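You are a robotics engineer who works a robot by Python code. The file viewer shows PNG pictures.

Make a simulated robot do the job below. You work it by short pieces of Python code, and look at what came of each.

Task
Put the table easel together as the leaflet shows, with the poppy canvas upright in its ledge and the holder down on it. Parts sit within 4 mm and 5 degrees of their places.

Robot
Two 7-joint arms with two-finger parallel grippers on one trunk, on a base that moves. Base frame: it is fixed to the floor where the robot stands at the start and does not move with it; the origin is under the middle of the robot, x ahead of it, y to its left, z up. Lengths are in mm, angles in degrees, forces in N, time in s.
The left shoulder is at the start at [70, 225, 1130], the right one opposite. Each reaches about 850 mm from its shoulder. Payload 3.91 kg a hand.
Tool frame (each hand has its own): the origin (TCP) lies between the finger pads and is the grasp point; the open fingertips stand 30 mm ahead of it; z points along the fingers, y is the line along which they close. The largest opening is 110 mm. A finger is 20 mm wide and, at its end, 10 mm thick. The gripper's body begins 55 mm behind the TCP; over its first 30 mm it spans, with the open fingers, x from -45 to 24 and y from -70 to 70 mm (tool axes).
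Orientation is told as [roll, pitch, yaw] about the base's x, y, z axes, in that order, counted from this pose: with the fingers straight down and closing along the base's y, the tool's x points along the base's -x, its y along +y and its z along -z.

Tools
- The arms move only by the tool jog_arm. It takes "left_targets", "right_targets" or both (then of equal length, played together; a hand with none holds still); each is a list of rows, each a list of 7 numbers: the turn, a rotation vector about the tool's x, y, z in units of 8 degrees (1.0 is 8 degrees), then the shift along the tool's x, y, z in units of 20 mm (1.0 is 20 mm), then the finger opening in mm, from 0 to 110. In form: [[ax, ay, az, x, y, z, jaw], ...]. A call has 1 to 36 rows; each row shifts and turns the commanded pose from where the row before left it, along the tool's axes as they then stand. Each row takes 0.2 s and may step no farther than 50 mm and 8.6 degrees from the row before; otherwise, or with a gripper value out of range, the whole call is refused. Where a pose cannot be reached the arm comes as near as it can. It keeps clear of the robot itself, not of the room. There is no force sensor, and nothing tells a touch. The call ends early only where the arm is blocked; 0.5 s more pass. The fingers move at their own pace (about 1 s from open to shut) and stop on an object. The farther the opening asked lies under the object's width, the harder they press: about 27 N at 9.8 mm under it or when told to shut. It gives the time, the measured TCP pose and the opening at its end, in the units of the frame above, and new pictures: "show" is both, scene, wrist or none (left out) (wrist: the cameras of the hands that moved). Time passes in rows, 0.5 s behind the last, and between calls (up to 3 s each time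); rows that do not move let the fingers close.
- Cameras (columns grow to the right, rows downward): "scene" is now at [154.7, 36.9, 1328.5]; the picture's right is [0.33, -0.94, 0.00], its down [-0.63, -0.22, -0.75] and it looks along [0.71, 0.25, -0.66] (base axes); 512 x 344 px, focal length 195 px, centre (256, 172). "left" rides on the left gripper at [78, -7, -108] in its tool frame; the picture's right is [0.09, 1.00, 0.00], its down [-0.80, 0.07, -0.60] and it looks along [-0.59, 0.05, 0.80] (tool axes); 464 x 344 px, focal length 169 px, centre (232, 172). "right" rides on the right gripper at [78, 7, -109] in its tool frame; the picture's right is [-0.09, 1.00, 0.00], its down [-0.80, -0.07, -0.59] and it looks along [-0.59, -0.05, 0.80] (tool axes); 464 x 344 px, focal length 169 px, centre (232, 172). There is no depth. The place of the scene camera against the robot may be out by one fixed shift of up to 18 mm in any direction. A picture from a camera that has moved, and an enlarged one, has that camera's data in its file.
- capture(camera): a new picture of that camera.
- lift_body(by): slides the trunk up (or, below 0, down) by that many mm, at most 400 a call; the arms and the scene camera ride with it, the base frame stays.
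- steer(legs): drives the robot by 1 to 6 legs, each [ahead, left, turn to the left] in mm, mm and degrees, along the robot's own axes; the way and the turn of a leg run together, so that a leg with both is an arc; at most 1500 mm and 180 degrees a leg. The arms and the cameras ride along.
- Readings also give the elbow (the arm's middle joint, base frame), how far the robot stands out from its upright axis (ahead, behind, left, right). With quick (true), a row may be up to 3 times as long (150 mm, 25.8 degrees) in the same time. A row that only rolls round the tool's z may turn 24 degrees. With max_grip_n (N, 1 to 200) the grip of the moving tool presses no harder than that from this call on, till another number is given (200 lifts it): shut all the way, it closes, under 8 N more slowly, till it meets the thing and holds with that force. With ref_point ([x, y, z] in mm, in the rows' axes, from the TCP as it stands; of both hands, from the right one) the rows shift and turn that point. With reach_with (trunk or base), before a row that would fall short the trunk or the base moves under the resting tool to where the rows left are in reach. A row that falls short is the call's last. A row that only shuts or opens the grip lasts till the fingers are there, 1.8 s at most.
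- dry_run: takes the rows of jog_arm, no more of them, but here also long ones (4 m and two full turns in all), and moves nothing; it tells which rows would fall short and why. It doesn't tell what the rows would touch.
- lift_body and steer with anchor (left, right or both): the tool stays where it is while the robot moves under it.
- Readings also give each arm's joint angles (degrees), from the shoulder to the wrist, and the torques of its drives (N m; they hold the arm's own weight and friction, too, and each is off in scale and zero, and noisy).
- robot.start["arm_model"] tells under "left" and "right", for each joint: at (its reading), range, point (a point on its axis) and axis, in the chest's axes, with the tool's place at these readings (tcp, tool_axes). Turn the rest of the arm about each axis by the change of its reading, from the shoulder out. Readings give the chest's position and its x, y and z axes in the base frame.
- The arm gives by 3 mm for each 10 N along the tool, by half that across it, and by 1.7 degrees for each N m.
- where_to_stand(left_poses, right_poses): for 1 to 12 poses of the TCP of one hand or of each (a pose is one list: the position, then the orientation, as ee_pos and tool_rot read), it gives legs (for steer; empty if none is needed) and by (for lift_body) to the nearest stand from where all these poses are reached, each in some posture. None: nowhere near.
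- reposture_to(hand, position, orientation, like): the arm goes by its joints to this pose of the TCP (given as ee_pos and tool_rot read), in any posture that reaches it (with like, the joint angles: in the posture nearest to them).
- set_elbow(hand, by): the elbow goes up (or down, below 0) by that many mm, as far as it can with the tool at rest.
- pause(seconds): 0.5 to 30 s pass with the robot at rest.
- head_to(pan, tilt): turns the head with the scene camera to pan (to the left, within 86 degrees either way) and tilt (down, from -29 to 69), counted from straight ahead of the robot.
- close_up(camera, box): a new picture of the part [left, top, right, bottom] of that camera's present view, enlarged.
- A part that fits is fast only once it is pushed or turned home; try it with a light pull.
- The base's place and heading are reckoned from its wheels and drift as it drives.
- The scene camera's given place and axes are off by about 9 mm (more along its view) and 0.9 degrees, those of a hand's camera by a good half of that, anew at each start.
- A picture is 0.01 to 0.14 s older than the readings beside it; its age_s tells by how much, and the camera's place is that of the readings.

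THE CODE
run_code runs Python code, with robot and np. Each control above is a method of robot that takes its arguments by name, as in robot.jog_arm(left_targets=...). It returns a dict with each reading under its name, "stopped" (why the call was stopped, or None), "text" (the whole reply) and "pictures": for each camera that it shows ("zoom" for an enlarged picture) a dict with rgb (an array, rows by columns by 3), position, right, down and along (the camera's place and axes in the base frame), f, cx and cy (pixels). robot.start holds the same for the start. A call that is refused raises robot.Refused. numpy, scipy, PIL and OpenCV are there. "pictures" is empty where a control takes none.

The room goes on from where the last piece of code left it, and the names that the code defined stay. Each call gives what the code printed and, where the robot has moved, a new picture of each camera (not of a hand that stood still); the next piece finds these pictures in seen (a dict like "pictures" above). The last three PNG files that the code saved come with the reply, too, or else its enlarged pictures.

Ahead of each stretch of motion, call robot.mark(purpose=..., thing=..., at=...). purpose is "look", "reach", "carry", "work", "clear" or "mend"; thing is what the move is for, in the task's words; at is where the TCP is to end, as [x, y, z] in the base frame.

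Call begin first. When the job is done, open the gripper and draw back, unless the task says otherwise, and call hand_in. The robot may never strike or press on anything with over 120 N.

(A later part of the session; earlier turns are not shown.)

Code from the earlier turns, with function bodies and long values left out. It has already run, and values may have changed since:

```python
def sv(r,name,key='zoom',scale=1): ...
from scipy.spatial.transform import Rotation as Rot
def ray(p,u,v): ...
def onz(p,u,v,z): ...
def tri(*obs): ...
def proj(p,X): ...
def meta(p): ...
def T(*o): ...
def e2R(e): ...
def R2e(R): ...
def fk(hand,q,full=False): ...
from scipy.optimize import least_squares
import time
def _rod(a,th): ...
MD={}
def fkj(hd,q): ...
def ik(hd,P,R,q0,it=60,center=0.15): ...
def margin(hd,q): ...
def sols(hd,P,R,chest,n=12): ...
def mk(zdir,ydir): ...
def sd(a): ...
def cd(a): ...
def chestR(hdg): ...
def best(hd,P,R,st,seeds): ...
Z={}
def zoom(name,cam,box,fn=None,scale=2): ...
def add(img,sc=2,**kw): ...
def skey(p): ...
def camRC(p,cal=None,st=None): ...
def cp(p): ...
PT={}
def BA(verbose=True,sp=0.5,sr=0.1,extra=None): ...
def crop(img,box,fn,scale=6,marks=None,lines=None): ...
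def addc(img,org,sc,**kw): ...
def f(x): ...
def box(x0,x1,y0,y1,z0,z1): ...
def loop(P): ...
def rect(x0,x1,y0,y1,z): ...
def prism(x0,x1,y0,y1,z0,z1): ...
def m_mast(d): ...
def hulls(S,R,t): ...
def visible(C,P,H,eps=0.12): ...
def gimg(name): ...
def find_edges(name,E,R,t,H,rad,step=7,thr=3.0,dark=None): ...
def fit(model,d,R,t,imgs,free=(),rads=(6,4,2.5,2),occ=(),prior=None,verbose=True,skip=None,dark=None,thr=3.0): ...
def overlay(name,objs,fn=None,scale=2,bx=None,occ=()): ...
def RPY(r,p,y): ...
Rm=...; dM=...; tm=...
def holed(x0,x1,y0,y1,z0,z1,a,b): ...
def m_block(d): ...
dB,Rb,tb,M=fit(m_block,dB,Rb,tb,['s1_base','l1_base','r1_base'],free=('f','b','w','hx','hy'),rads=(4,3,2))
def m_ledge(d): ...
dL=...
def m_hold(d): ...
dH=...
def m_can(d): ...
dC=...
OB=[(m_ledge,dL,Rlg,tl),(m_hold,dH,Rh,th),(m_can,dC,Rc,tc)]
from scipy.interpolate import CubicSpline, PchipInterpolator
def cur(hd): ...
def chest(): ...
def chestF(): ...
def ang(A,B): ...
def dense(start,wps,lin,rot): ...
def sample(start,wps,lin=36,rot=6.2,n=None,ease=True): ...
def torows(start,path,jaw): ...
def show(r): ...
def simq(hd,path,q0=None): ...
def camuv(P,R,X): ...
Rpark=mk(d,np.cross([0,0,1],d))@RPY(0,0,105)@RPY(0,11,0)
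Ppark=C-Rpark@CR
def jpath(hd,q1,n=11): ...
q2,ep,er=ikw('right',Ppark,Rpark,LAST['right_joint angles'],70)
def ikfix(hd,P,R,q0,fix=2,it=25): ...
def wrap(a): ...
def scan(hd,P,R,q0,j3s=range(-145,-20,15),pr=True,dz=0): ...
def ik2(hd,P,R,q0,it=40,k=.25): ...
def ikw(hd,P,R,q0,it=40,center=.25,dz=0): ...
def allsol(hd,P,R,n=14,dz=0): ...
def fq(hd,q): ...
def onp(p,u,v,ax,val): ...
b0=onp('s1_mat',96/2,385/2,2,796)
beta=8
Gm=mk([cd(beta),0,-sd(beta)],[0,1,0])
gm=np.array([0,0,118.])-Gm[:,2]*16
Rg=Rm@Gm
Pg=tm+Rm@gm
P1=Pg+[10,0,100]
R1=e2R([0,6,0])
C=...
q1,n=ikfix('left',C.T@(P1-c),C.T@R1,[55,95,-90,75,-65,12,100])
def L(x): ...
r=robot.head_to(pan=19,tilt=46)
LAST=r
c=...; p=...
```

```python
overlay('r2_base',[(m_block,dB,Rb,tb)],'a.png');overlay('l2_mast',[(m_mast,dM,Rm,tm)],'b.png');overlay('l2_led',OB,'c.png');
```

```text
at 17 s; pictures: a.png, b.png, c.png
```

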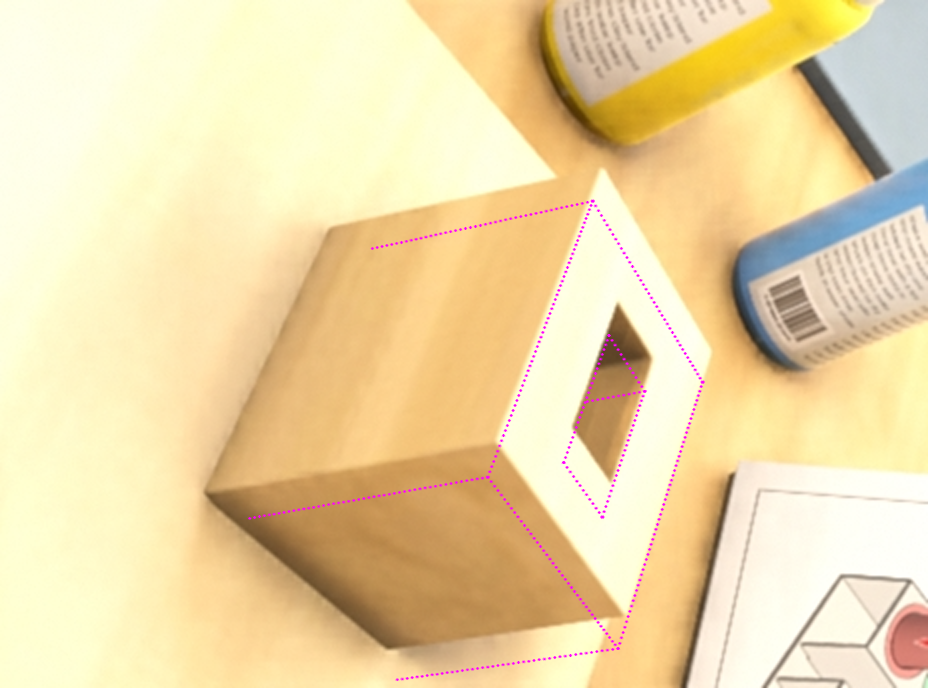

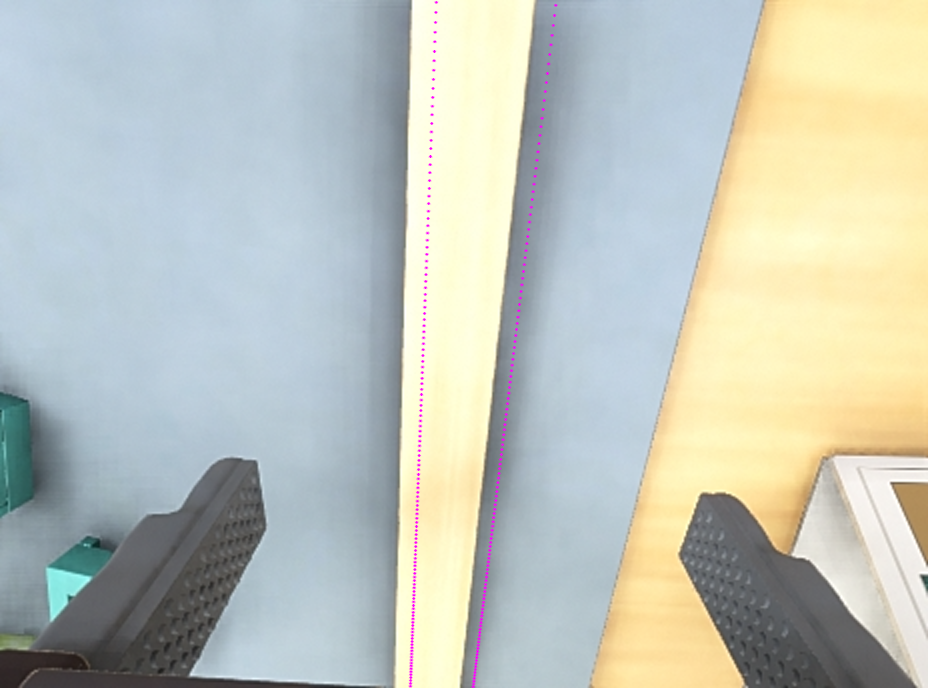

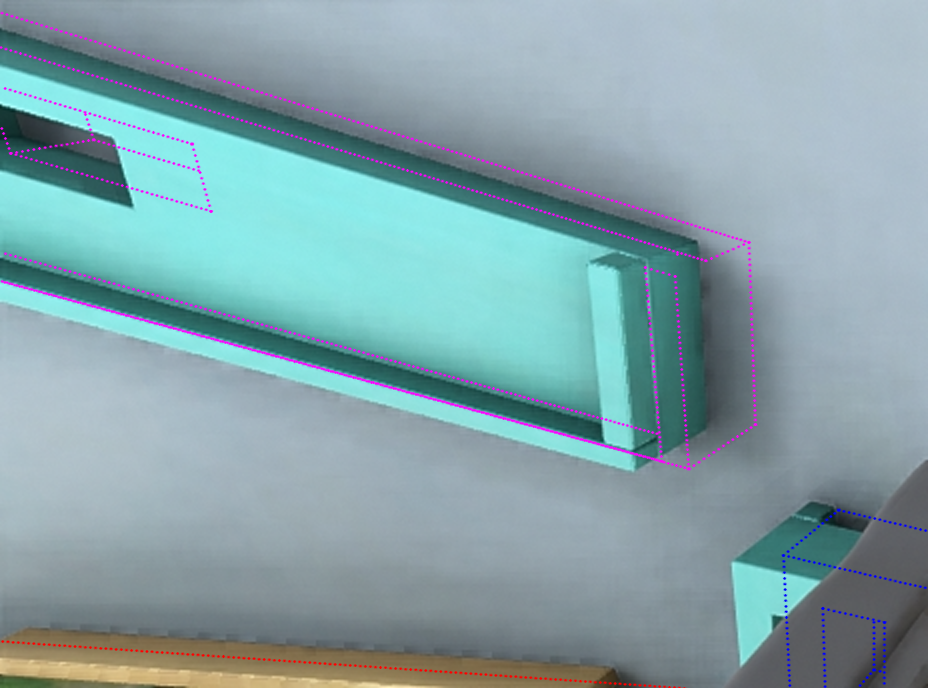

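```python
crop('s3_parts',(0,0,512,344),'a.png',2);crop('l2_can',(0,0,464,344),'b.png',2);crop('r2_parts',(0,0,464,344),'c.png',2);
```

```text
at 17 s; pictures: a.png, b.png, c.png
```

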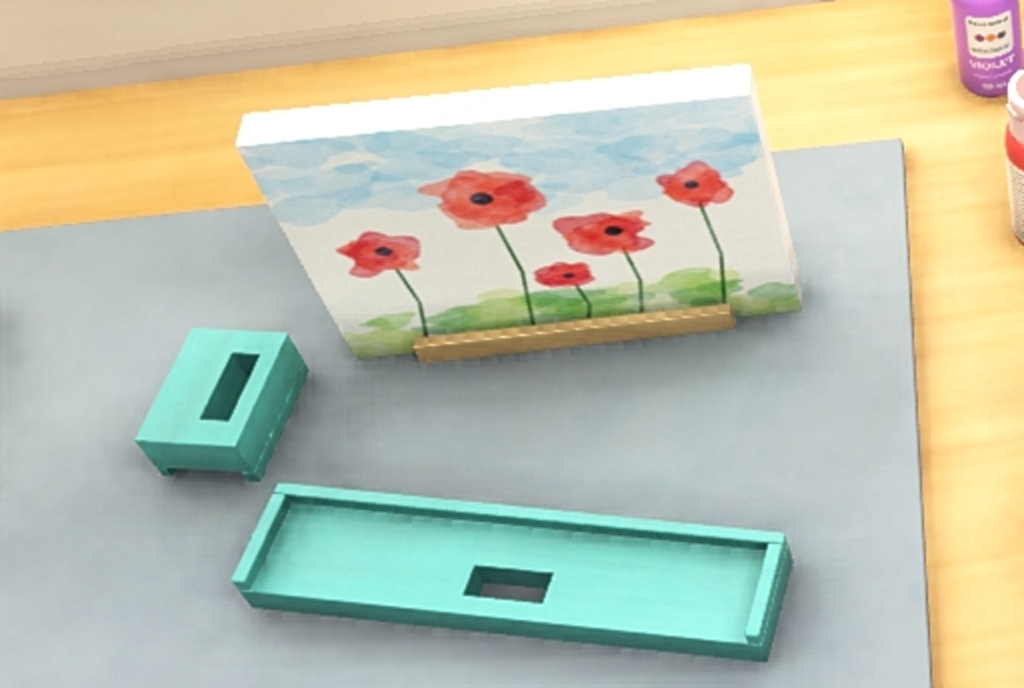

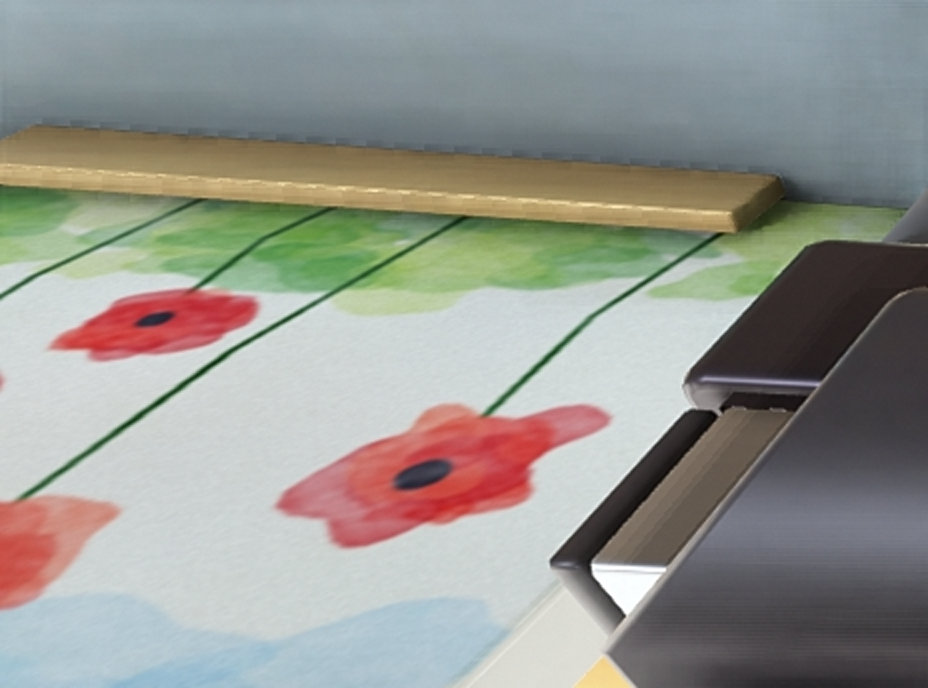

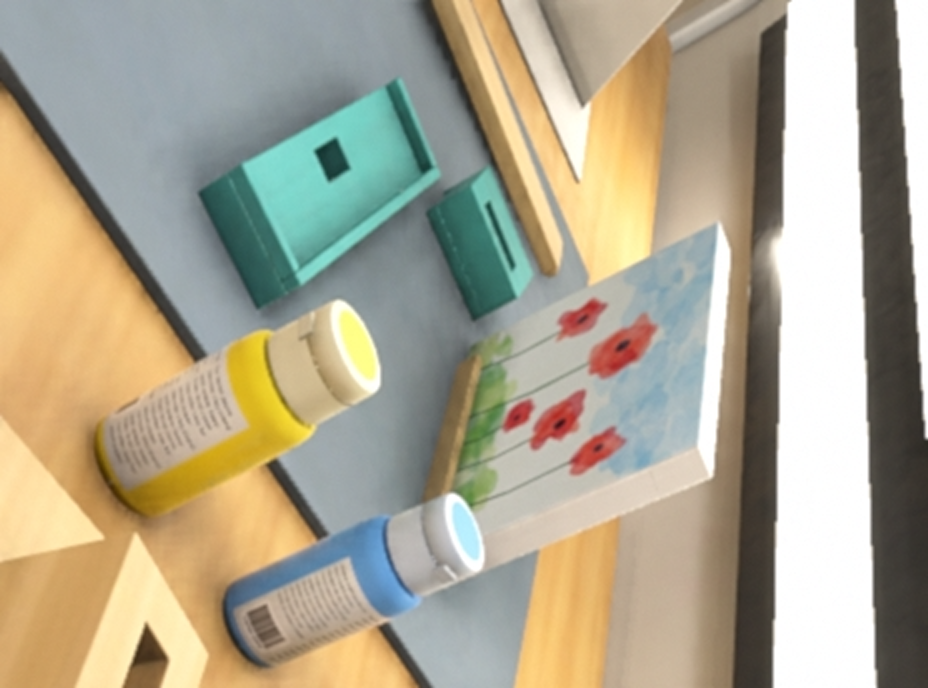

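```python
crop('s3_base',(0,0,512,344),'a.png',2);zoom('l2_scrA','left',[100,125,220,235],'b.png');zoom('l2_scrB','left',[275,130,395,240],'c.png');
```

```text
at 17 s; pictures: a.png, b.png, c.png
```

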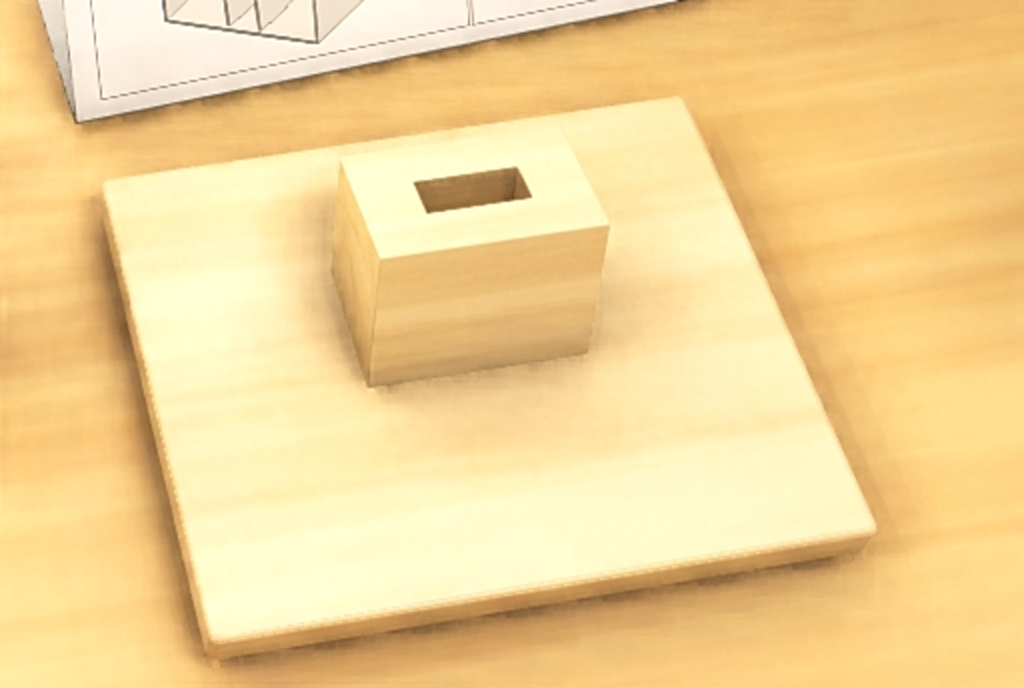

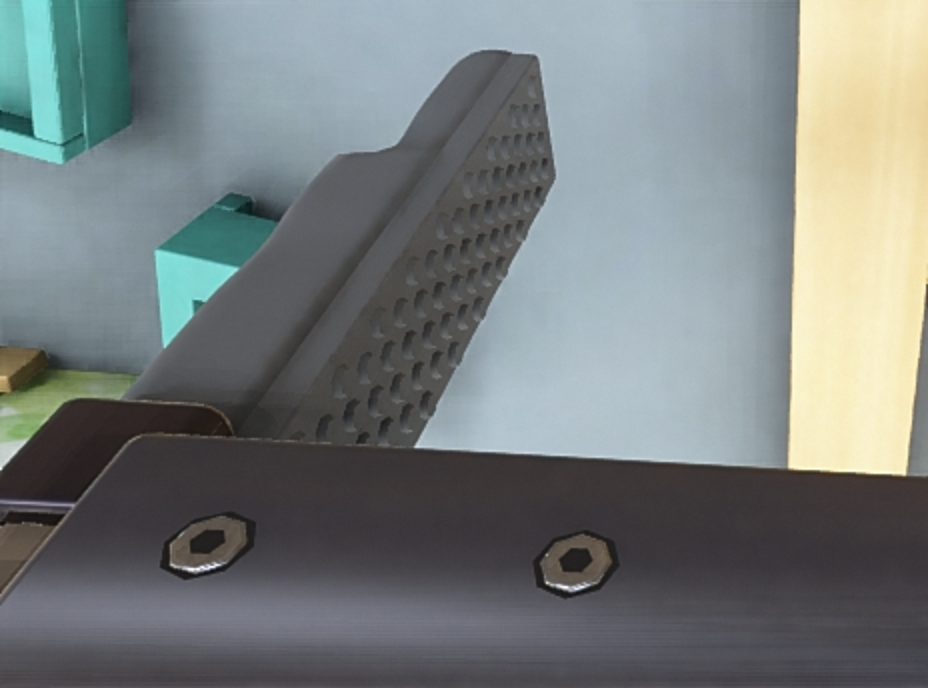

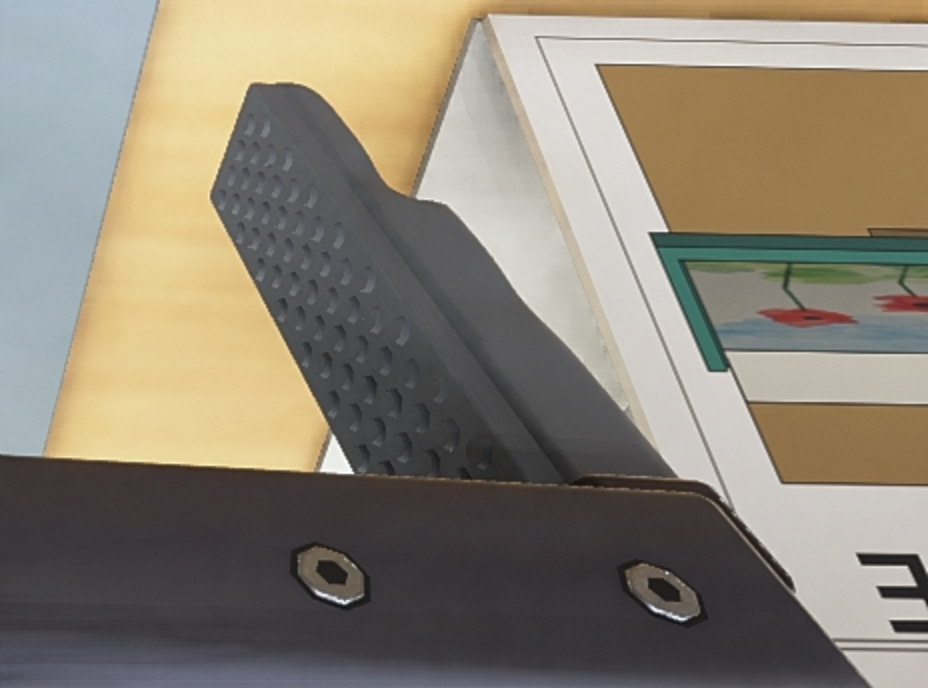

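```python
add('r2_base',hFL=(618,303),hBL=(652,358),hBR=(612,481),hFR=(572,427),bFL=(602,168),bBL=(712,351),bBR=(624,616),bFR=(497,443),bbFL=(331,228),bbFR=(206,492),leaf2=(738,462))
add('l2_led',lsNL=(116,137),lsFL=(134,208),lipL=(635,471),oNR=(732,562),osNR=(772,616))
add('s3_parts',P1=(383,251),P2=(481,199),P3=(568,275),P4=(612,230),P5=(692,185),lsNL=(463,595),lsNR=(543,603),lsFR=(554,573),lsFL=(474,566),oNL=(136,440),oNR=(235,446),oFR=(288,333),oFL=(193,328),osNL=(199,419),osNR=(229,420),osFR=(260,355),osFL=(232,353),cTFL=(236,146),cTBL=(243,114),cTFR=(751,96),cTBR=(750,65),cBFL=(358,359),cBFR=(802,307),matFR=(902,139),lipL=(278,484),lipR=(784,533))
add('l2_can',P1=(423,474),P3=(154,319))
add('r2_parts',P1=(582,319),P2=(622,346),P3=(519,415),P4=(558,420),P5=(598,450),cTFL=(718,222),cTFR=(696,448),cTBR=(712,477),lsNL=(335,137),lsFL=(350,167),lsFR=(330,182),lsNR=(314,151),lipL=(440,175),lipR=(300,283))
add('s3_base',hBL=(414,181),hBR=(517,167),hFR=(532,198),hFL=(427,213),bFL=(380,259),bFR=(609,225),bBL=(341,161),bBR=(561,125),bbFL=(369,386),bbFR=(587,353),leaf2=(78,122))
add('l2_scrA',g1=(207,542),g2=(575,560));add('l2_scrB',g3=(331,573),g4=(663,591),f1=(251,85),f2=(211,197))
add('s3_hand',g1=(517,364),g2=(439,373),g3=(247,397),g4=(167,406),f1=(367,552),f2=(401,501),matFL=(751,149))
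BA(sp=0.6,sr=0.12)
P,R=cur('left')
for k in('g1','g2','g3','g4','f1','f2'):print(k,R.T@(PT[k]-P))
for im,uv in(('l2_scrA',(537,56)),('l2_scrA',(555,178)),('l2_scrB',(251,85)),('l2_scrB',(211,197))):
    o,d=ray(cp(im),uv[0]/2,uv[1]/2);o=R.T@(o-P);d=R.T@d;print(o+d*(30-o[2])/d[2])
for k in('matFL','matFR','matNR','hFL','bbFL','bbFR','lsFL','oNR','cTFL','cTFR','P1','P3','P5'):print(k,PT[k])
```

```text
left [-2.56 -1.2   2.93 -0.67 -0.3   0.12]
right [ 0.26  0.67  5.03  0.4  -0.34 -0.56]
scene [-2.26  0.05 -5.19  0.69 -0.06  0.9 ]
shift [7.47 0.71 1.8 ]
('left', np.float64(597.6), np.float64(429.6), np.float64(1424.5)) [-0.38  0.18  0.01 -0.09 -0.06  0.01]
('left', np.float64(633.6), np.float64(695.3), np.float64(1047.0)) [ 0.28 -0.23  0.05  0.02  0.03  0.01]
('right', np.float64(386.7), np.float64(168.8), np.float64(1438.5)) [ 0.02  0.12 -0.04  0.05 -0.08 -0.01]
('right', np.float64(510.7), np.float64(-267.7), np.float64(1110.2)) [-0.01 -0.1   0.14 -0.01  0.04 -0.05]
('scene', np.float64(302.5), np.float64(293.6), np.float64(1501.0)) [ 0.08 -0.08 -0.15 -0.01  0.   -0.02]
('scene', np.float64(320.4), np.float64(212.3), np.float64(1487.9)) [ 0.09 -0.03  0.03  0.02  0.    0.02]
('scene', np.float64(325.6), np.float64(213.5), np.float64(1498.6)) [-0.2   0.11  0.09  0.01 -0.01  0.03]
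l1_base 0.57 []
l1_mastF 0.25 []
l1_mat 0.23 []
l1_parts 0.74 [('P4', [-1.9, 0.1])]
l2_can 0.32 []
l2_led 0.4 []
l2_scrA 0.03 []
l2_scrB 0.12 []
r1_base 0.92 [('bBL', [0.6, 1.8])]
r1_mastF 0.3 []
r1_mat 0.33 []
r1_parts 0.7 [('cBFL', [-2.4, -0.2])]
r2_base 0.56 []
r2_parts 0.65 []
s1_base 0.44 []
s1_mastF 0.38 []
s1_mat 0.56 []
s1_parts 0.47 []
s2_parts 0.86 [('P5', [-0.9, -1.5])]
s3_base 0.54 []
s3_hand 0.3 []
s3_parts 0.46 []
g1 [ 27.32 -45.15 -65.6 ]
g2 [ 27.43 -24.52 -65.58]
g3 [ 27.94  25.54 -65.88]
g4 [ 28.1   45.95 -66.02]
f1 [13.38 56.94 28.81]
f2 [-5.81 57.39 29.4 ]
[ 12.66 -55.58  30.  ]
[ -6.7  -55.48  30.  ]
[12.86 57.55 30.  ]
[-6.2  57.68 30.  ]
matFL [913.76 773.96 808.94]
matFR [913.7  254.79 804.36]
matNR [532.08 257.6  804.97]
hFL [653.66  26.93 877.53]
bbFL [628.    44.71 823.34]
bbFR [629.23 -24.34 823.68]
lsFL [697.91 435.18 823.49]
oNR [758.46 535.69 837.25]
cTFL [817.06 505.36 956.75]
cTFR [815.54 305.27 955.77]
P1 [815.41 470.85 883.19]
P3 [814.56 401.21 853.56]
P5 [814.68 336.98 905.34]
at 17 s; pictures: none, as the robot has not moved
```

```python
def toolray(im,uv,cal,st,z):
    p=Z[im];Rr,C=camRC(p,cal,st);s=p['state'];hd=p['cam'];P=np.array(s[hd+'_ee_pos']);R=e2R(s[hd+'_tool_rot'])
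    Rr,C=camRC(p,cal,{})
    d=Rr@[(uv[0]-p['cx'])/p['f'],(uv[1]-p['cy'])/p['f'],1];o=R.T@(C-P);d=R.T@d
    return o+d*(z-o[2])/d[2]
FT=[('l2_scrA',(537/2,56/2)),('l2_scrA',(555/2,178/2)),('l2_scrB',(251/2,85/2)),('l2_scrB',(211/2,197/2))]
def extra(cal,st,X):
    F=np.array([toolray(i,uv,cal,st,29.6) for i,uv in FT])
    e=[F[:,0].mean()/.5,F[:,1].mean()/.3]
    zs=[X[k][2] for k in('matFL','matFR','matNR')];e+=list((np.array(zs)-np.mean(zs))/.7)
    e+=[(X['cTFL'][2]-X['cTFR'][2])/.5,(X['bbFL'][2]-X['bbFR'][2])/.5,(X['lipL'][2]-X['lipR'][2])/.5]
    return np.array(e)
BA(sp=0.6,sr=0.12,extra=extra)
for k in('g1','g2','g3','g4','f1','f2'):print(k,R.T@(PT[k]-P))
for k in('matFL','matFR','matNR','hFL','bbFL','bbFR','lsFL','oNR','cTFL','cTFR','cBFL','cBFR','leaf2'):print(k,PT[k])
```

```text
left [-3.47  1.02  4.09 -0.7  -0.31  0.18]
right [ 0.75  2.15  6.1   0.37 -0.34 -0.53]
scene [-2.25  0.05 -5.35  0.71 -0.05  0.93]
shift [ 9.62 -0.23  1.71]
('left', np.float64(597.6), np.float64(429.6), np.float64(1424.5)) [-0.13  0.06 -0.04 -0.07 -0.03  0.02]
('left', np.float64(633.6), np.float64(695.3), np.float64(1047.0)) [ 0.17 -0.28  0.09  0.03  0.01  0.  ]
('right', np.float64(386.7), np.float64(168.8), np.float64(1438.5)) [-0.07  0.17  0.05  0.06 -0.11  0.  ]
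('right', np.float64(510.7), np.float64(-267.7), np.float64(1110.2)) [ 0.1  -0.09  0.07 -0.02  0.06 -0.06]
('scene', np.float64(302.5), np.float64(293.6), np.float64(1501.0)) [ 0.09 -0.1  -0.18 -0.    0.   -0.03]
('scene', np.float64(320.4), np.float64(212.3), np.float64(1487.9)) [ 0.05 -0.02  0.05  0.02  0.    0.03]
('scene', np.float64(325.6), np.float64(213.5), np.float64(1498.6)) [-0.18  0.12  0.11  0.01 -0.01  0.03]
l1_base 0.58 []
l1_mastF 0.24 []
l1_mat 0.28 []
l1_parts 0.73 [('P4', [-1.8, 0.1])]
l2_can 0.33 []
l2_led 0.4 []
l2_scrA 0.03 []
l2_scrB 0.12 []
r1_base 0.91 [('bBL', [0.5, 1.8])]
r1_mastF 0.3 []
r1_mat 0.35 []
r1_parts 0.7 [('cBFL', [-2.4, -0.2])]
r2_base 0.57 []
r2_parts 0.66 [('P4', [0.8, 1.4])]
s1_base 0.44 []
s1_mastF 0.37 []
s1_mat 0.56 []
s1_parts 0.47 []
s2_parts 0.87 [('P5', [-0.9, -1.5])]
s3_base 0.54 []
s3_hand 0.33 []
s3_parts 0.46 []
g1 [ 24.76 -46.02 -65.9 ]
g2 [ 24.84 -25.37 -65.87]
g3 [ 25.28  24.76 -66.15]
g4 [ 25.46  45.16 -66.33]
f1 [10.7  56.15 28.52]
f2 [-8.48 56.57 29.1 ]
matFL [919.46 775.81 805.3 ]
matFR [915.52 253.69 805.05]
matNR [534.26 256.76 805.14]
hFL [655.66  25.97 877.53]
bbFL [630.03  43.77 823.39]
bbFR [631.23 -25.25 823.6 ]
lsFL [700.33 434.25 823.44]
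oNR [760.99 534.75 837.24]
cTFL [819.74 504.48 956.47]
cTFR [817.64 304.1  956.11]
cBFL [819.02 504.11 808.35]
cBFR [817.28 304.   809.38]
leaf2 [744.7  112.13 805.37]
at 17 s; pictures: none, as the robot has not moved
```

```python
def mean(*k):return np.mean([PT[x] for x in k],0)
dB,Rb,tb,M=fit(m_block,dB,Rb,mean('hBL','hBR','hFL','hFR'),['s1_base','l1_base','r1_base','r2_base','s3_base'],free=('f','b','w','hx','hy'),rads=(4,3,2))
dL.update(lt=5,lh=8,h=15.5,w=214,et=5)
dL,Rlg,tl,M=fit(m_ledge,dL,RPY(0,0,166),mean('lsFL','lsFR','lsNL','lsNR'),['s1_parts','l1_parts','r1_parts','s2_parts','s3_parts','l2_led','r2_parts'],free=('f','b','w','hx','hy','h','lh','lt','et','eg'),rads=(3,2,2))
def m_hold(d):
    x0,x1,w,a,b,hh,lh,lt=-d['f'],d['b'],d['w']/2,d['hx']/2,d['hy']/2,d['h'],d['lh'],d['lt']
    top=rect(x0,x1,-w,w,0);E=loop(top)+prism(-a,a,-b,b,-hh,0)
    E+=[((x0,-w,-hh-lh),(x0,w,-hh-lh)),((x1,-w,-hh-lh),(x1,w,-hh-lh))]
    for s in(-1,1):
        E+=[((x0,s*w,0),(x0,s*w,-hh-lh)),((x1,s*w,0),(x1,s*w,-hh-lh)),((x0+lt,s*w,-hh),(x1-lt,s*w,-hh)),((x0+lt,s*w,-hh),(x0+lt,s*w,-hh-lh)),((x0,s*w,-hh-lh),(x0+lt,s*w,-hh-lh)),((x1-lt,s*w,-hh),(x1-lt,s*w,-hh-lh)),((x1,s*w,-hh-lh),(x1-lt,s*w,-hh-lh))]
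    return [(np.array(p,float),np.array(q,float)) for p,q in E],holed(x0,x1,-w,w,-hh,0,a,b)+[box(x0,x0+lt,-w,w,-hh-lh,-hh+1),box(x1-lt,x1,-w,w,-hh-lh,-hh+1)]
dH.update(lh=8,h=23,lt=5)
dH,Rh,th,M=fit(m_hold,dH,RPY(0,0,-101.7),mean('osFL','osFR','osNL','osNR'),['s1_parts','l1_parts','r1_parts','s2_parts','s1_mastF','s3_parts','r2_parts'],free=('f','b','w','hx','hy','h','lh','lt'),rads=(3,2,2))
dC.update(W=200,H=150,T=16)
dC,Rc,tc,M=fit(m_can,dC,RPY(0,0,-.5),mean('cTBL','cTBR')-[0,0,150],['s1_parts','l1_parts','r1_parts','s2_parts','s3_parts','r2_parts'],free=('T','W','H'),rads=(4,3,2))
far=mean('mFtL','mFtR')-[0,0,3];print(far)
dM.update(L=303)
dM,Rm,tm,M=fit(m_mast,dM,Rm,far-Rm[:,2]*303,['l1_mastF','r1_mastF','s1_mastF','s1_mastN','l1_mat','r1_mat','s1_mat','s2_parts','l2_mast','s3_hand','s3_mat','r2_parts'],free=('L','W','T'),rads=(7,5,3,2,2))
print(Rm,tm+Rm[:,2]*dM['L'])
OB=[(m_ledge,dL,Rlg,tl),(m_hold,dH,Rh,th),(m_can,dC,Rc,tc),(m_mast,dM,Rm,tm)]
overlay('s1_mastN',OB,'a.png');overlay('l2_mast',OB,'b.png');overlay('l2_led',OB,'c.png');
```

```text
t [661.92  10.06 876.13] rpy [ 0.05 11.56  1.19] {'f': 19.87, 'b': 19.74, 'w': 69.78, 'hx': 12.33, 'hy': 32.51}
    [('s1_base', 73, 0.18), ('l1_base', 72, 0.17), ('r1_base', 62, 0.25), ('r2_base', 146, 0.2), ('s3_base', 78, 0.15)]
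t [690.16 419.66 823.73] rpy [ -0.02   0.69 165.89] {'f': 29.46, 'b': 13.99, 'w': 214.29, 'hx': 12.85, 'hy': 33.13, 'h': 15.82, 'lh': 7.41, 'lt': 4.7, 'et': 5.46, 'eg': 0.44}
    [('s1_parts', 254, 0.28), ('l1_parts', 223, 0.2), ('r1_parts', 265, 0.06), ('s2_parts', 181, 0.1), ('s3_parts', 242, 0.19), ('l2_led', 335, 0.22), ('r2_parts', 104, 0.48)]
t [790.95 543.09 837.32] rpy [   0.2     0.22 -101.62] {'f': 29.26, 'b': 14.05, 'w': 55.75, 'hx': 12.81, 'hy': 32.6, 'h': 21.43, 'lh': 8.17, 'lt': 5.1}
    [('s1_parts', 71, 0.11), ('l1_parts', 72, 0.16), ('r1_parts', 79, 0.14), ('s2_parts', 44, 0.15), ('s1_mastF', 104, 0.12), ('s3_parts', 68, 0.09), ('r2_parts', 53, 0.27)]
t [835.31 404.09 810.53] rpy [ 0.03 -0.01 -0.55] {'T': 17.32, 'W': 200.08, 'H': 146.79}
    [('s1_parts', 158, 0.27), ('l1_parts', 125, 0.2), ('r1_parts', 156, 0.27), ('s2_parts', 118, 0.24), ('s3_parts', 156, 0.21), ('r2_parts', 101, 0.55)]
[872.6  690.69 811.88]
t [570.63 691.04 829.91] rpy [174.08  86.5  174.05] {'L': 302.76, 'W': 31.88, 'T': 11.17}
    [('l1_mastF', 130, 0.23), ('r1_mastF', 172, 0.21), ('s1_mastF', 154, 0.09), ('s1_mastN', 151, 0.05), ('l1_mat', 99, 0.31), ('r1_mat', 114, 0.14), ('s1_mat', 109, 0.1), ('s2_parts', 67, 0.1), ('l2_mast', 90, 0.39), ('s3_hand', 128, 0.07), ('s3_mat', 110, 0.1), ('r2_parts', 72, 0.73)]
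[[-0.06  0.    1.  ]
 [ 0.01  1.   -0.  ]
 [-1.    0.01 -0.06]] [872.83 690.96 811.54]
at 17 s; pictures: a.png, b.png, c.png
```

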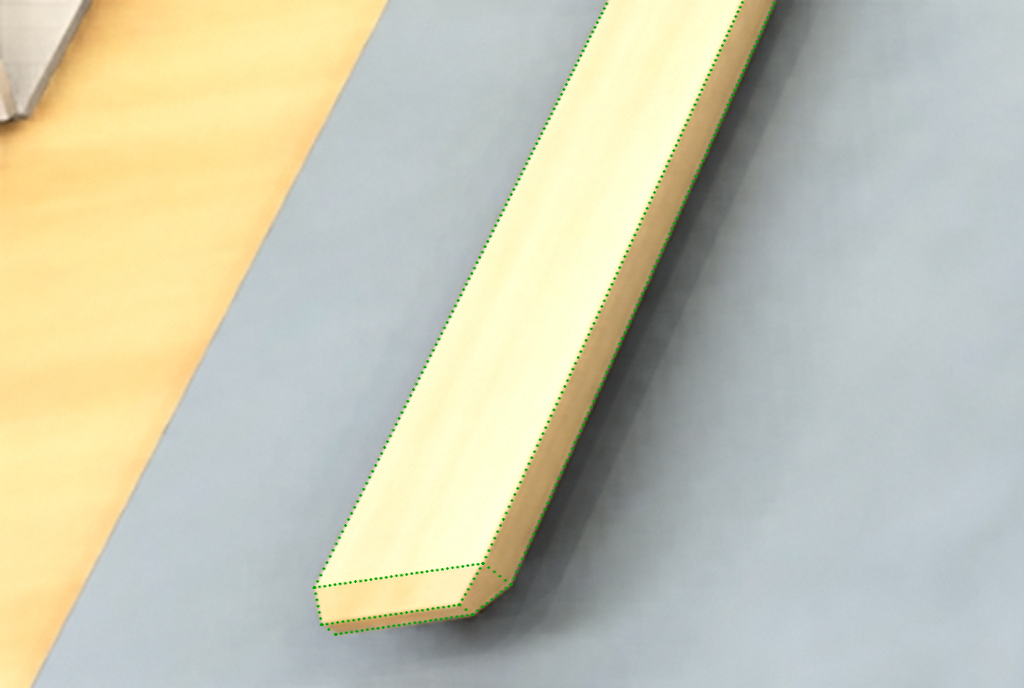

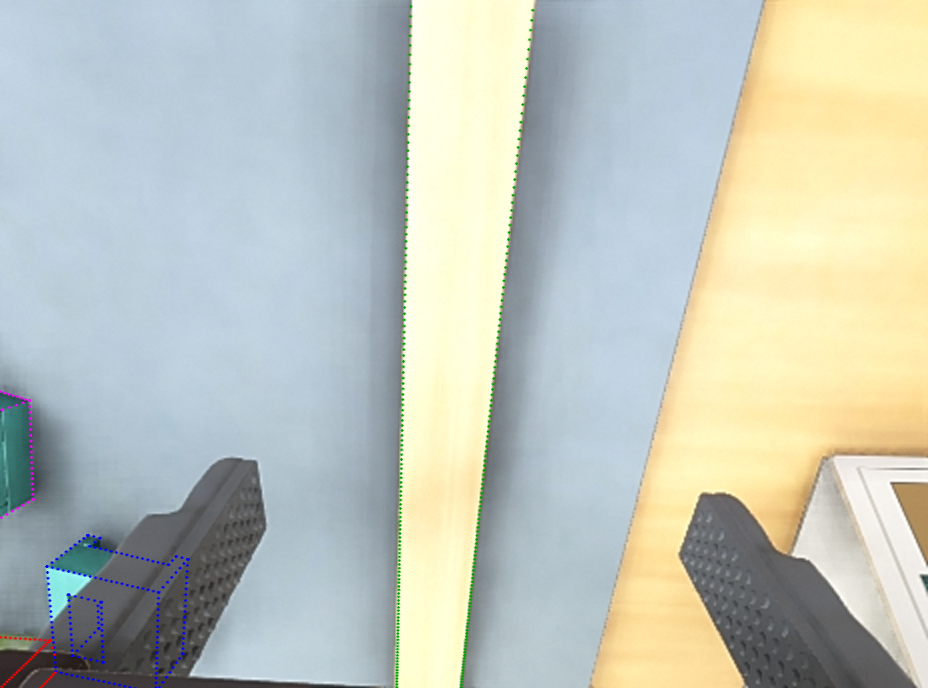

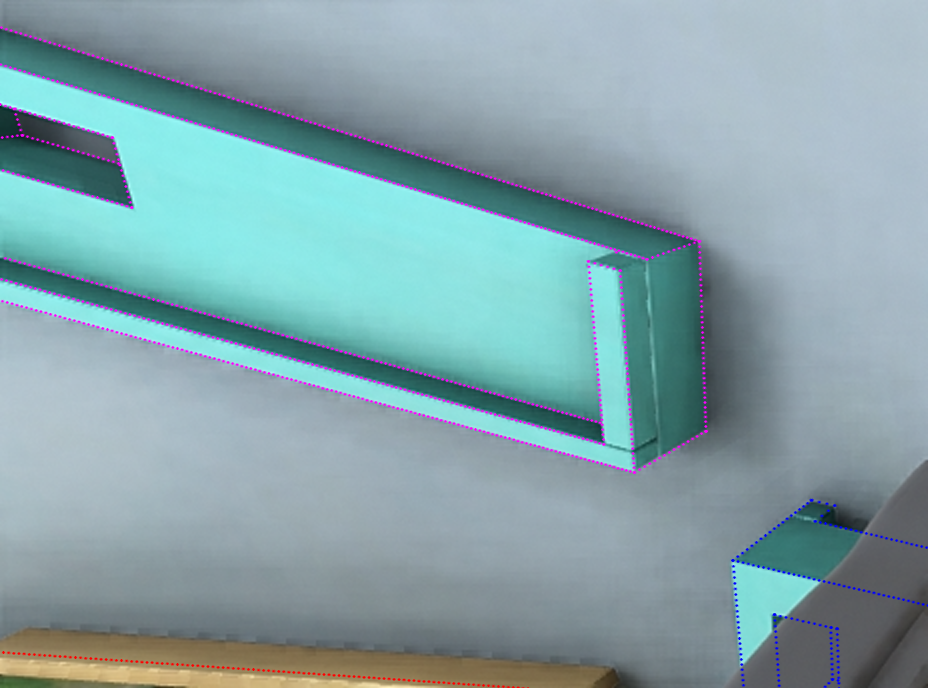

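```python
Rm=RPY(0,0,0)@mk(Rm[:,2],[0,1,0]);Rb=RPY(0,11.8,1.2)
gm=np.array([0,0,118.])-Gm[:,2]*19.5;Rg=Rm@Gm;Pg=tm+Rm@gm
print(Pg,R2e(Rg),'lowest',(Pg+Rg@[-10,0,30])[2])
Rins=Rb@Gm;Pins=tb+Rb@gm
def slerp(A,B,s):return A@Rot.from_rotvec(Rot.from_matrix(A.T@B).as_rotvec()*s).as_matrix()
def carry_mast():
    return [(Pg+[0,0,60],Rg),(np.array([700,610,1000.]),slerp(Rg,Rins,.25)),(np.array([710,380,1075.]),slerp(Rg,Rins,.6)),(np.array([700,150,1080.]),slerp(Rg,Rins,.93)),(Pins+Rb[:,2]*45+[0,6,0],Rins),(Pins+Rb[:,2]*14,Rins)]
sl=cur('left')
pth=[(Pg,Rg)]+sample((Pg,Rg),carry_mast(),lin=42,rot=7.5,ease=False)+[(Pins-Rb[:,2]*20,Rins),(Pins-Rb[:,2]*55,Rins)]
print(len(pth));print(robot.dry_run(left_targets=torows(sl,pth,40))['text'])
def simq(hd,path,q0=None,dz=0):
    q=np.array(q0 if q0 is not None else LAST[hd+'_joint angles'],float)
    for P,R in path:
        q,ep,er=ikw(hd,P,R,q,it=14,center=.08,dz=dz);print(np.round(P),fq(hd,q),round(ep,1),round(er,1))
    return q
simq('left',pth);
```

```text
[692.29 691.01 841.86] [-0.   11.48 -0.02] lowest 810.4679499102213
24
left hand would fall short: row 13, 14, 15, 16, 17, 18, 19, 20, 21, 22, 23, 24 (row 13: joint 5, 7 at its end (1 is at the shoulder); short by 20.0 mm and 3.0 degrees; another posture of the arm reaches the last pose; with reach_with the robot looks for a place from which the rows are in reach)
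[692. 691. 842.] [49, 81, -86, 62, -66, 13, 97](18) 0.0 0.0
[692. 691. 883.] [53, 86, -84, 67, -72, 11, 97](12) 0.0 0.0
[693. 688. 919.] [56, 91, -81, 72, -76, 10, 98](8) 0.0 0.0
[695. 666. 954.] [56, 98, -77, 86, -73, 7, 105](11) 0.0 0.0
[698. 634. 984.] [56, 105, -75, 100, -67, 4, 113](17) 0.0 0.0
[ 701.  602. 1005.] [56, 109, -73, 110, -63, 0, 119](21) 0.0 0.0
[ 703.  569. 1023.] [56, 111, -70, 117, -62, -4, 125](22) 0.0 0.0
[ 705.  532. 1039.] [56, 110, -67, 123, -62, -9, 132](21) 0.0 0.0
[ 707.  493. 1053.] [56, 107, -63, 128, -64, -15, 139](16) 0.0 0.0
[ 709.  453. 1064.] [55, 101, -58, 132, -69, -22, 147](12) 0.0 0.0
[ 710.  413. 1072.] [55, 92, -55, 134, -76, -30, 156](8) 0.0 0.0
[ 710.  374. 1075.] [73, 82, -73, 135, -84, -38, 166](0) 0.0 0.0
[ 709.  335. 1077.] [81, 75, -83, 135, -84, -46, 172](0) 4.3 2.2
[ 708.  295. 1078.] [69, 69, -74, 134, -84, -56, 172](0) 10.7 5.5
[ 707.  255. 1079.] [62, 61, -70, 131, -84, -67, 172](0) 15.7 8.1
[ 704.  215. 1080.] [57, 53, -69, 127, -84, -79, 172](0) 19.3 10.0
[ 702.  175. 1080.] [30, 32, -42, 122, -62, -106, 127](9) 0.0 0.0
[ 699.  136. 1080.] [40, 30, -54, 116, -55, -108, 128](7) 0.0 0.0
[ 693.   90. 1074.] [48, 24, -65, 108, -48, -109, 130](6) 0.0 0.0
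[ 686.   47. 1062.] [55, 18, -75, 99, -43, -109, 131](6) 0.0 0.0
[ 678.   19. 1046.] [58, 13, -81, 93, -37, -108, 131](7) 0.0 0.0
[ 671.   10. 1012.] [59, 11, -88, 88, -33, -105, 133](10) 0.0 0.0
[664.  10. 979.] [59, 9, -94, 85, -28, -104, 135](11) 0.0 0.0
[656.  10. 944.] [59, 7, -99, 81, -24, -102, 137](13) 0.0 0.0
at 17 s; pictures: scene
```

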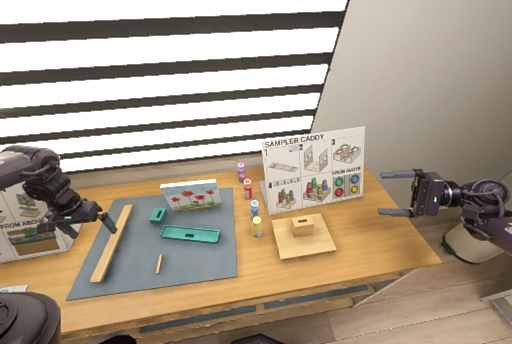

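```python
def fkw(hd,q):
    c,C=chestF();P,R,J,pts=fkj(hd,q);return c+C@P,C@R
def jline(hd,qs,n):
    qs=np.array(qs,float);f=CubicSpline(np.linspace(0,1,len(qs)),qs,bc_type='natural');return [fkw(hd,f(s)) for s in np.linspace(0,1,n)]
qa,_,_=ikw('left',Pg+[10,-20,130],e2R([0,-5,0]),[56,98,-77,86,-73,7,105]);qb,_,_=ikw('left',Pins+Rb[:,2]*55+[0,15,0],Rins,[60,11,-90,88,-20,-104,122])
print(fq('left',qa),fq('left',qb))
for P,R in jline('left',[qa,qb],14):
    Ro=R@Gm.T;tip=P-Ro@gm;print(np.round(P),np.round(R2e(R)),'tip',np.round(tip),'top',np.round(tip+Ro[:,2]*303),'cam',np.round(P+R@[78,-7,-108]))
```

```text
[37, 108, -67, 96, -56, 10, 111](28) [64, 16, -92, 97, -10, -106, 113](9)
[702. 671. 972.] [ 0. -5. -0.] tip [589. 671. 926.] top [884. 671. 994.] cam [ 615.  664. 1073.]
[730. 632. 938.] [ 2. -9. -4.] tip [621. 640. 884.] top [910. 621. 973.] cam [ 636.  628. 1032.]
[757. 586. 911.] [  3. -14.  -7.] tip [653. 601. 848.] top [932. 564. 961.] cam [654. 586. 996.]
[781. 534. 891.] [  5. -19. -10.] tip [684. 554. 820.] top [949. 504. 957.] cam [671. 537. 967.]
[800. 477. 880.] [  7. -24. -12.] tip [711. 501. 800.] top [960. 441. 962.] cam [684. 483. 945.]
[814. 418. 877.] [  8. -30. -14.] tip [735. 444. 788.] top [965. 378. 974.] cam [692. 426. 930.]
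[822. 357. 882.] [ 10. -36. -16.] tip [752. 383. 785.] top [962. 316. 994.] cam [695. 366. 922.]
[823. 296. 894.] [ 11. -41. -17.] tip [763. 321. 790.] top [ 951.  257. 1019.] cam [693. 307. 921.]
[817. 238. 912.] [ 12. -47. -17.] tip [767. 261. 803.] top [ 932.  202. 1050.] cam [685. 248. 927.]
[803. 183. 935.] [ 12. -52. -16.] tip [763. 203. 821.] top [ 906.  152. 1084.] cam [670. 192. 937.]
[782. 134. 962.] [ 11. -57. -14.] tip [752. 149. 845.] top [ 872.  110. 1120.] cam [649. 139. 953.]
[754.  91. 991.] [  9. -62. -11.] tip [732. 101. 871.] top [ 832.   74. 1156.] cam [622.  92. 971.]
[ 719.   54. 1022.] [  6. -67.  -6.] tip [706.  59. 900.] top [ 786.   46. 1192.] cam [589.  50. 993.]
[ 679.   25. 1052.] [  0. -70.   1.] tip [673.  25. 930.] top [ 735.   27. 1227.] cam [ 551.   16. 1015.]
at 17 s; pictures: none, as the robot has not moved
```

```python
def boxdist(P,lo,hi):
    d=np.maximum(np.array(lo)-P,P-np.array(hi));return np.linalg.norm(np.maximum(d,0),axis=-1)+np.minimum(d.max(-1),0)
OBST={'table':([490,-470,0],[1000,1300,807]),'canvas':([810,303,800],[843,505,958]),'ledge':([645,308,800],[750,530,832]),'holder':([755,520,800],[828,582,838]),
      'bottles':([652,152,800],[970,232,903]),'block':([625,-27,800],[685,47,880]),'plate':([560,-90,800],[725,105,824]),'wall':([985,-600,0],[1200,1500,2000]),'leaf1':([690,855,800],[950,1250,1075]),'rhand':([480,-400,960],[670,-165,1140])}
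def clear(Pts,skip=()):
    d=[boxdist(Pts,*v) for k,v in OBST.items() if k not in skip]
    n=np.array([-cd(28),0,sd(28)]);dl=np.maximum.reduce([(Pts-[745,0,803])@n,Pts[:,1]-113,Pts[:,2]-1075]);d.append(dl)
    return np.min(d,0)
HANDP=np.array([[x,y,z] for x,z in((-45,-55),(24,-55),(-45,-100),(30,-100)) for y in(-70,0,70)]+[[x,y,z] for x in(65,105) for y in(-32,20) for z in(-95,-130)]+[[x,y,-170] for x in(-45,45) for y in(-45,45)],float)
def fingers(j):return np.array([[x,s*(j/2+t),z] for x in(-10,10) for s in(-1,1) for t,z in((0,30),(10,30),(20,-20))],float)
def optpath(hd,qa,qb,body,K=4,N=26,want=45,skip=(),init=None,wl=1.):
    rg=MD[hd]['rg'];c,C=chestF();ss=np.linspace(0,1,N);kn=np.linspace(0,1,K+2)
    d0=[clear(c+C@fkj(hd,q)[0]+body@(C@fkj(hd,q)[1]).T,skip).min() for q in(qa,qb)]
    need=np.minimum(want,np.minimum(d0[0]+ss*350,d0[1]+(1-ss)*350))
    def Q(x):return CubicSpline(kn,np.vstack([qa,x.reshape(K,7),qb]),bc_type='natural')(ss)
    def f(x):
        q=Q(x);out=[np.diff(q,axis=0).ravel()/12,np.diff(q,2,axis=0).ravel()/2.5];Ps=[];Rs=[]
        out.append(wl*np.maximum(0,22-np.minimum(q-rg[:,0],rg[:,1]-q)).ravel()/9)
        for i in range(N):
            P,R,_,_=fkj(hd,q[i]);P=c+C@P;R=C@R;Ps.append(P);Rs.append(R)
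            out.append(np.maximum(0,need[i]-clear(P+body@R.T,skip))/6)
        out.append(np.diff(Ps,axis=0).ravel()/14);out.append(np.diff(Ps,2,axis=0).ravel()/4);out.append(np.diff(Rs,axis=0).ravel()*12)
        return np.concatenate(out)
    x0=(init if init is not None else np.array([qa+(qb-qa)*s for s in kn[1:-1]])).ravel()
    s=least_squares(f,x0,max_nfev=25,diff_step=1e-4)
    fsp=CubicSpline(kn,np.vstack([qa,s.x.reshape(K,7),qb]),bc_type='natural');return fsp,s.cost
def inhand(V,G,g): return (V-g)@G    # object points into the tool frame
mastP=inhand(np.array([[x,y,z] for x in(0,) for y in(-16,16) for z in np.linspace(0,303,8)]),Gm,gm)
body=np.vstack([HANDP,fingers(32),mastP])
t=time.time()
qa,_,_=ikw('left',Pg+[0,0,35],Rg,[53,86,-84,67,-72,11,97],center=0);qb,_,_=ikw('left',Pins+Rb[:,2]*30,Rins,[60,11,-90,88,-20,-104,122])
fsp,cost=optpath('left',qa,qb,body);print(cost,time.time()-t)
def sp2wps(hd,fsp,n=14):return [fkw(hd,fsp(s)) for s in np.linspace(0,1,n+1)]
W=sp2wps('left',fsp)
for s,(P,R) in zip(np.linspace(0,1,15),W):print(np.round(P),np.round(R2e(R)),fq('left',fsp(s)),round(clear(P+body@R.T).min()))
pth=[(Pg,Rg)]+sample((Pg,Rg),W+[(Pins+Rb[:,2]*14,Rins)],lin=42,rot=7.5,ease=False)+[(Pins-Rb[:,2]*20,Rins),(Pins-Rb[:,2]*55,Rins)]
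print(len(pth));print(robot.dry_run(left_targets=torows(sl,pth,40))['text'])
```

```text
101.82906691631577 22.593201637268066
[692. 691. 877.] [-0. 11. -0.] [52, 86, -85, 66, -71, 11, 97](13) 38
[714. 658. 911.] [ 1.  3. -7.] [57, 92, -84, 81, -67, 5, 99](17) 73
[730. 620. 945.] [  3.  -6. -14.] [61, 98, -83, 95, -63, -2, 100](21) 69
[741. 578. 975.] [  7. -15. -21.] [65, 102, -83, 106, -58, -10, 100](26) 43
[752. 533. 999.] [ 12. -23. -27.] [67, 103, -83, 115, -52, -18, 99](29) 46
[ 763.  484. 1017.] [ 17. -31. -34.] [67, 101, -84, 121, -46, -27, 98](23) 45
[ 771.  432. 1032.] [ 23. -38. -40.] [67, 97, -84, 125, -40, -36, 97](19) 51
[ 775.  378. 1042.] [ 28. -43. -45.] [66, 91, -84, 127, -34, -47, 96](17) 48
[ 773.  323. 1050.] [ 32. -49. -47.] [65, 82, -85, 128, -29, -58, 96](16) 47
[ 766.  267. 1058.] [ 34. -54. -48.] [65, 72, -86, 127, -25, -69, 97](17) 53
[ 754.  211. 1066.] [ 34. -59. -46.] [65, 60, -87, 124, -22, -80, 98](20) 44
[ 739.  157. 1069.] [ 32. -63. -41.] [66, 48, -89, 119, -19, -89, 101](25) 44
[ 722.  106. 1060.] [ 25. -67. -31.] [66, 36, -91, 111, -16, -96, 105](19) 41
[ 701.   57. 1044.] [ 14. -69. -16.] [65, 24, -93, 102, -13, -101, 110](14) 42
[ 674.   10. 1028.] [ -0. -70.   1.] [64, 13, -95, 92, -10, -105, 115](10) 25
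24
every row is in reach
at 17 s; pictures: scene
```

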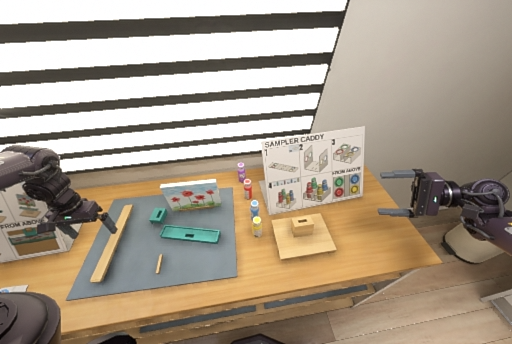

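```python
def go(hd,wps,jaw,lin=36,rot=6.2,show_=True,start=None,ease=True,extra_rows=None,dry=True,**kw):
    global LAST
    s=start or cur(hd);p=sample(s,wps,lin,rot,ease=ease)
    j=jaw(np.linspace(0,1,len(p)+1)[1:]) if callable(jaw) else jaw
    rows=torows(s,p,j)+(extra_rows or [])
    if dry:
        tx=robot.dry_run(**{hd+'_targets':rows})['text']
        if 'every row is in reach' not in tx: print('NOT MOVED',tx);return None
    r=robot.jog_arm(**{hd+'_targets':rows},**kw);LAST=r
    if show_:
        P,R=cur(hd);print(len(rows),'rows; stopped',r['stopped'],'| pos',P,'err',P-p[-1][0],'rot err',np.degrees(Rot.from_matrix(R@p[-1][1].T).as_rotvec()),'gap',r[hd+'_finger_gap'],'q',r[hd+'_joint angles'],'tq',r[hd+'_joint torques'],'chest z',r['chest position'][2])
    return r
robot.mark(purpose='reach',thing='mast',at=L(Pg))
r=go('left',[(Pg+[2,0,35],Rg),(Pg,Rg,.6)],lambda s:np.interp(s,[0,.6,1],[90,52,52]),lin=24)
zoom('s4_hand','scene',[60,215,146,273],'a.png');zoom('l4','left',[130,60,340,215],'b.png')
overlay('l4',OB,'b.png');
```

```text
7 rows; stopped None | pos [690.7 690.8 844. ] err [-1.59 -0.21  2.14] rot err [ 0.2  -0.18 -0.12] gap 52.5 q [46.3, 83.0, -82.5, 63.7, -66.4, 12.2, 97.4] tq [6.96, 16.21, 3.85, -2.38, -0.49, 0.04, 0.11] chest z 1299.0
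at 19 s; pictures: scene, left, a.png, b.png
```

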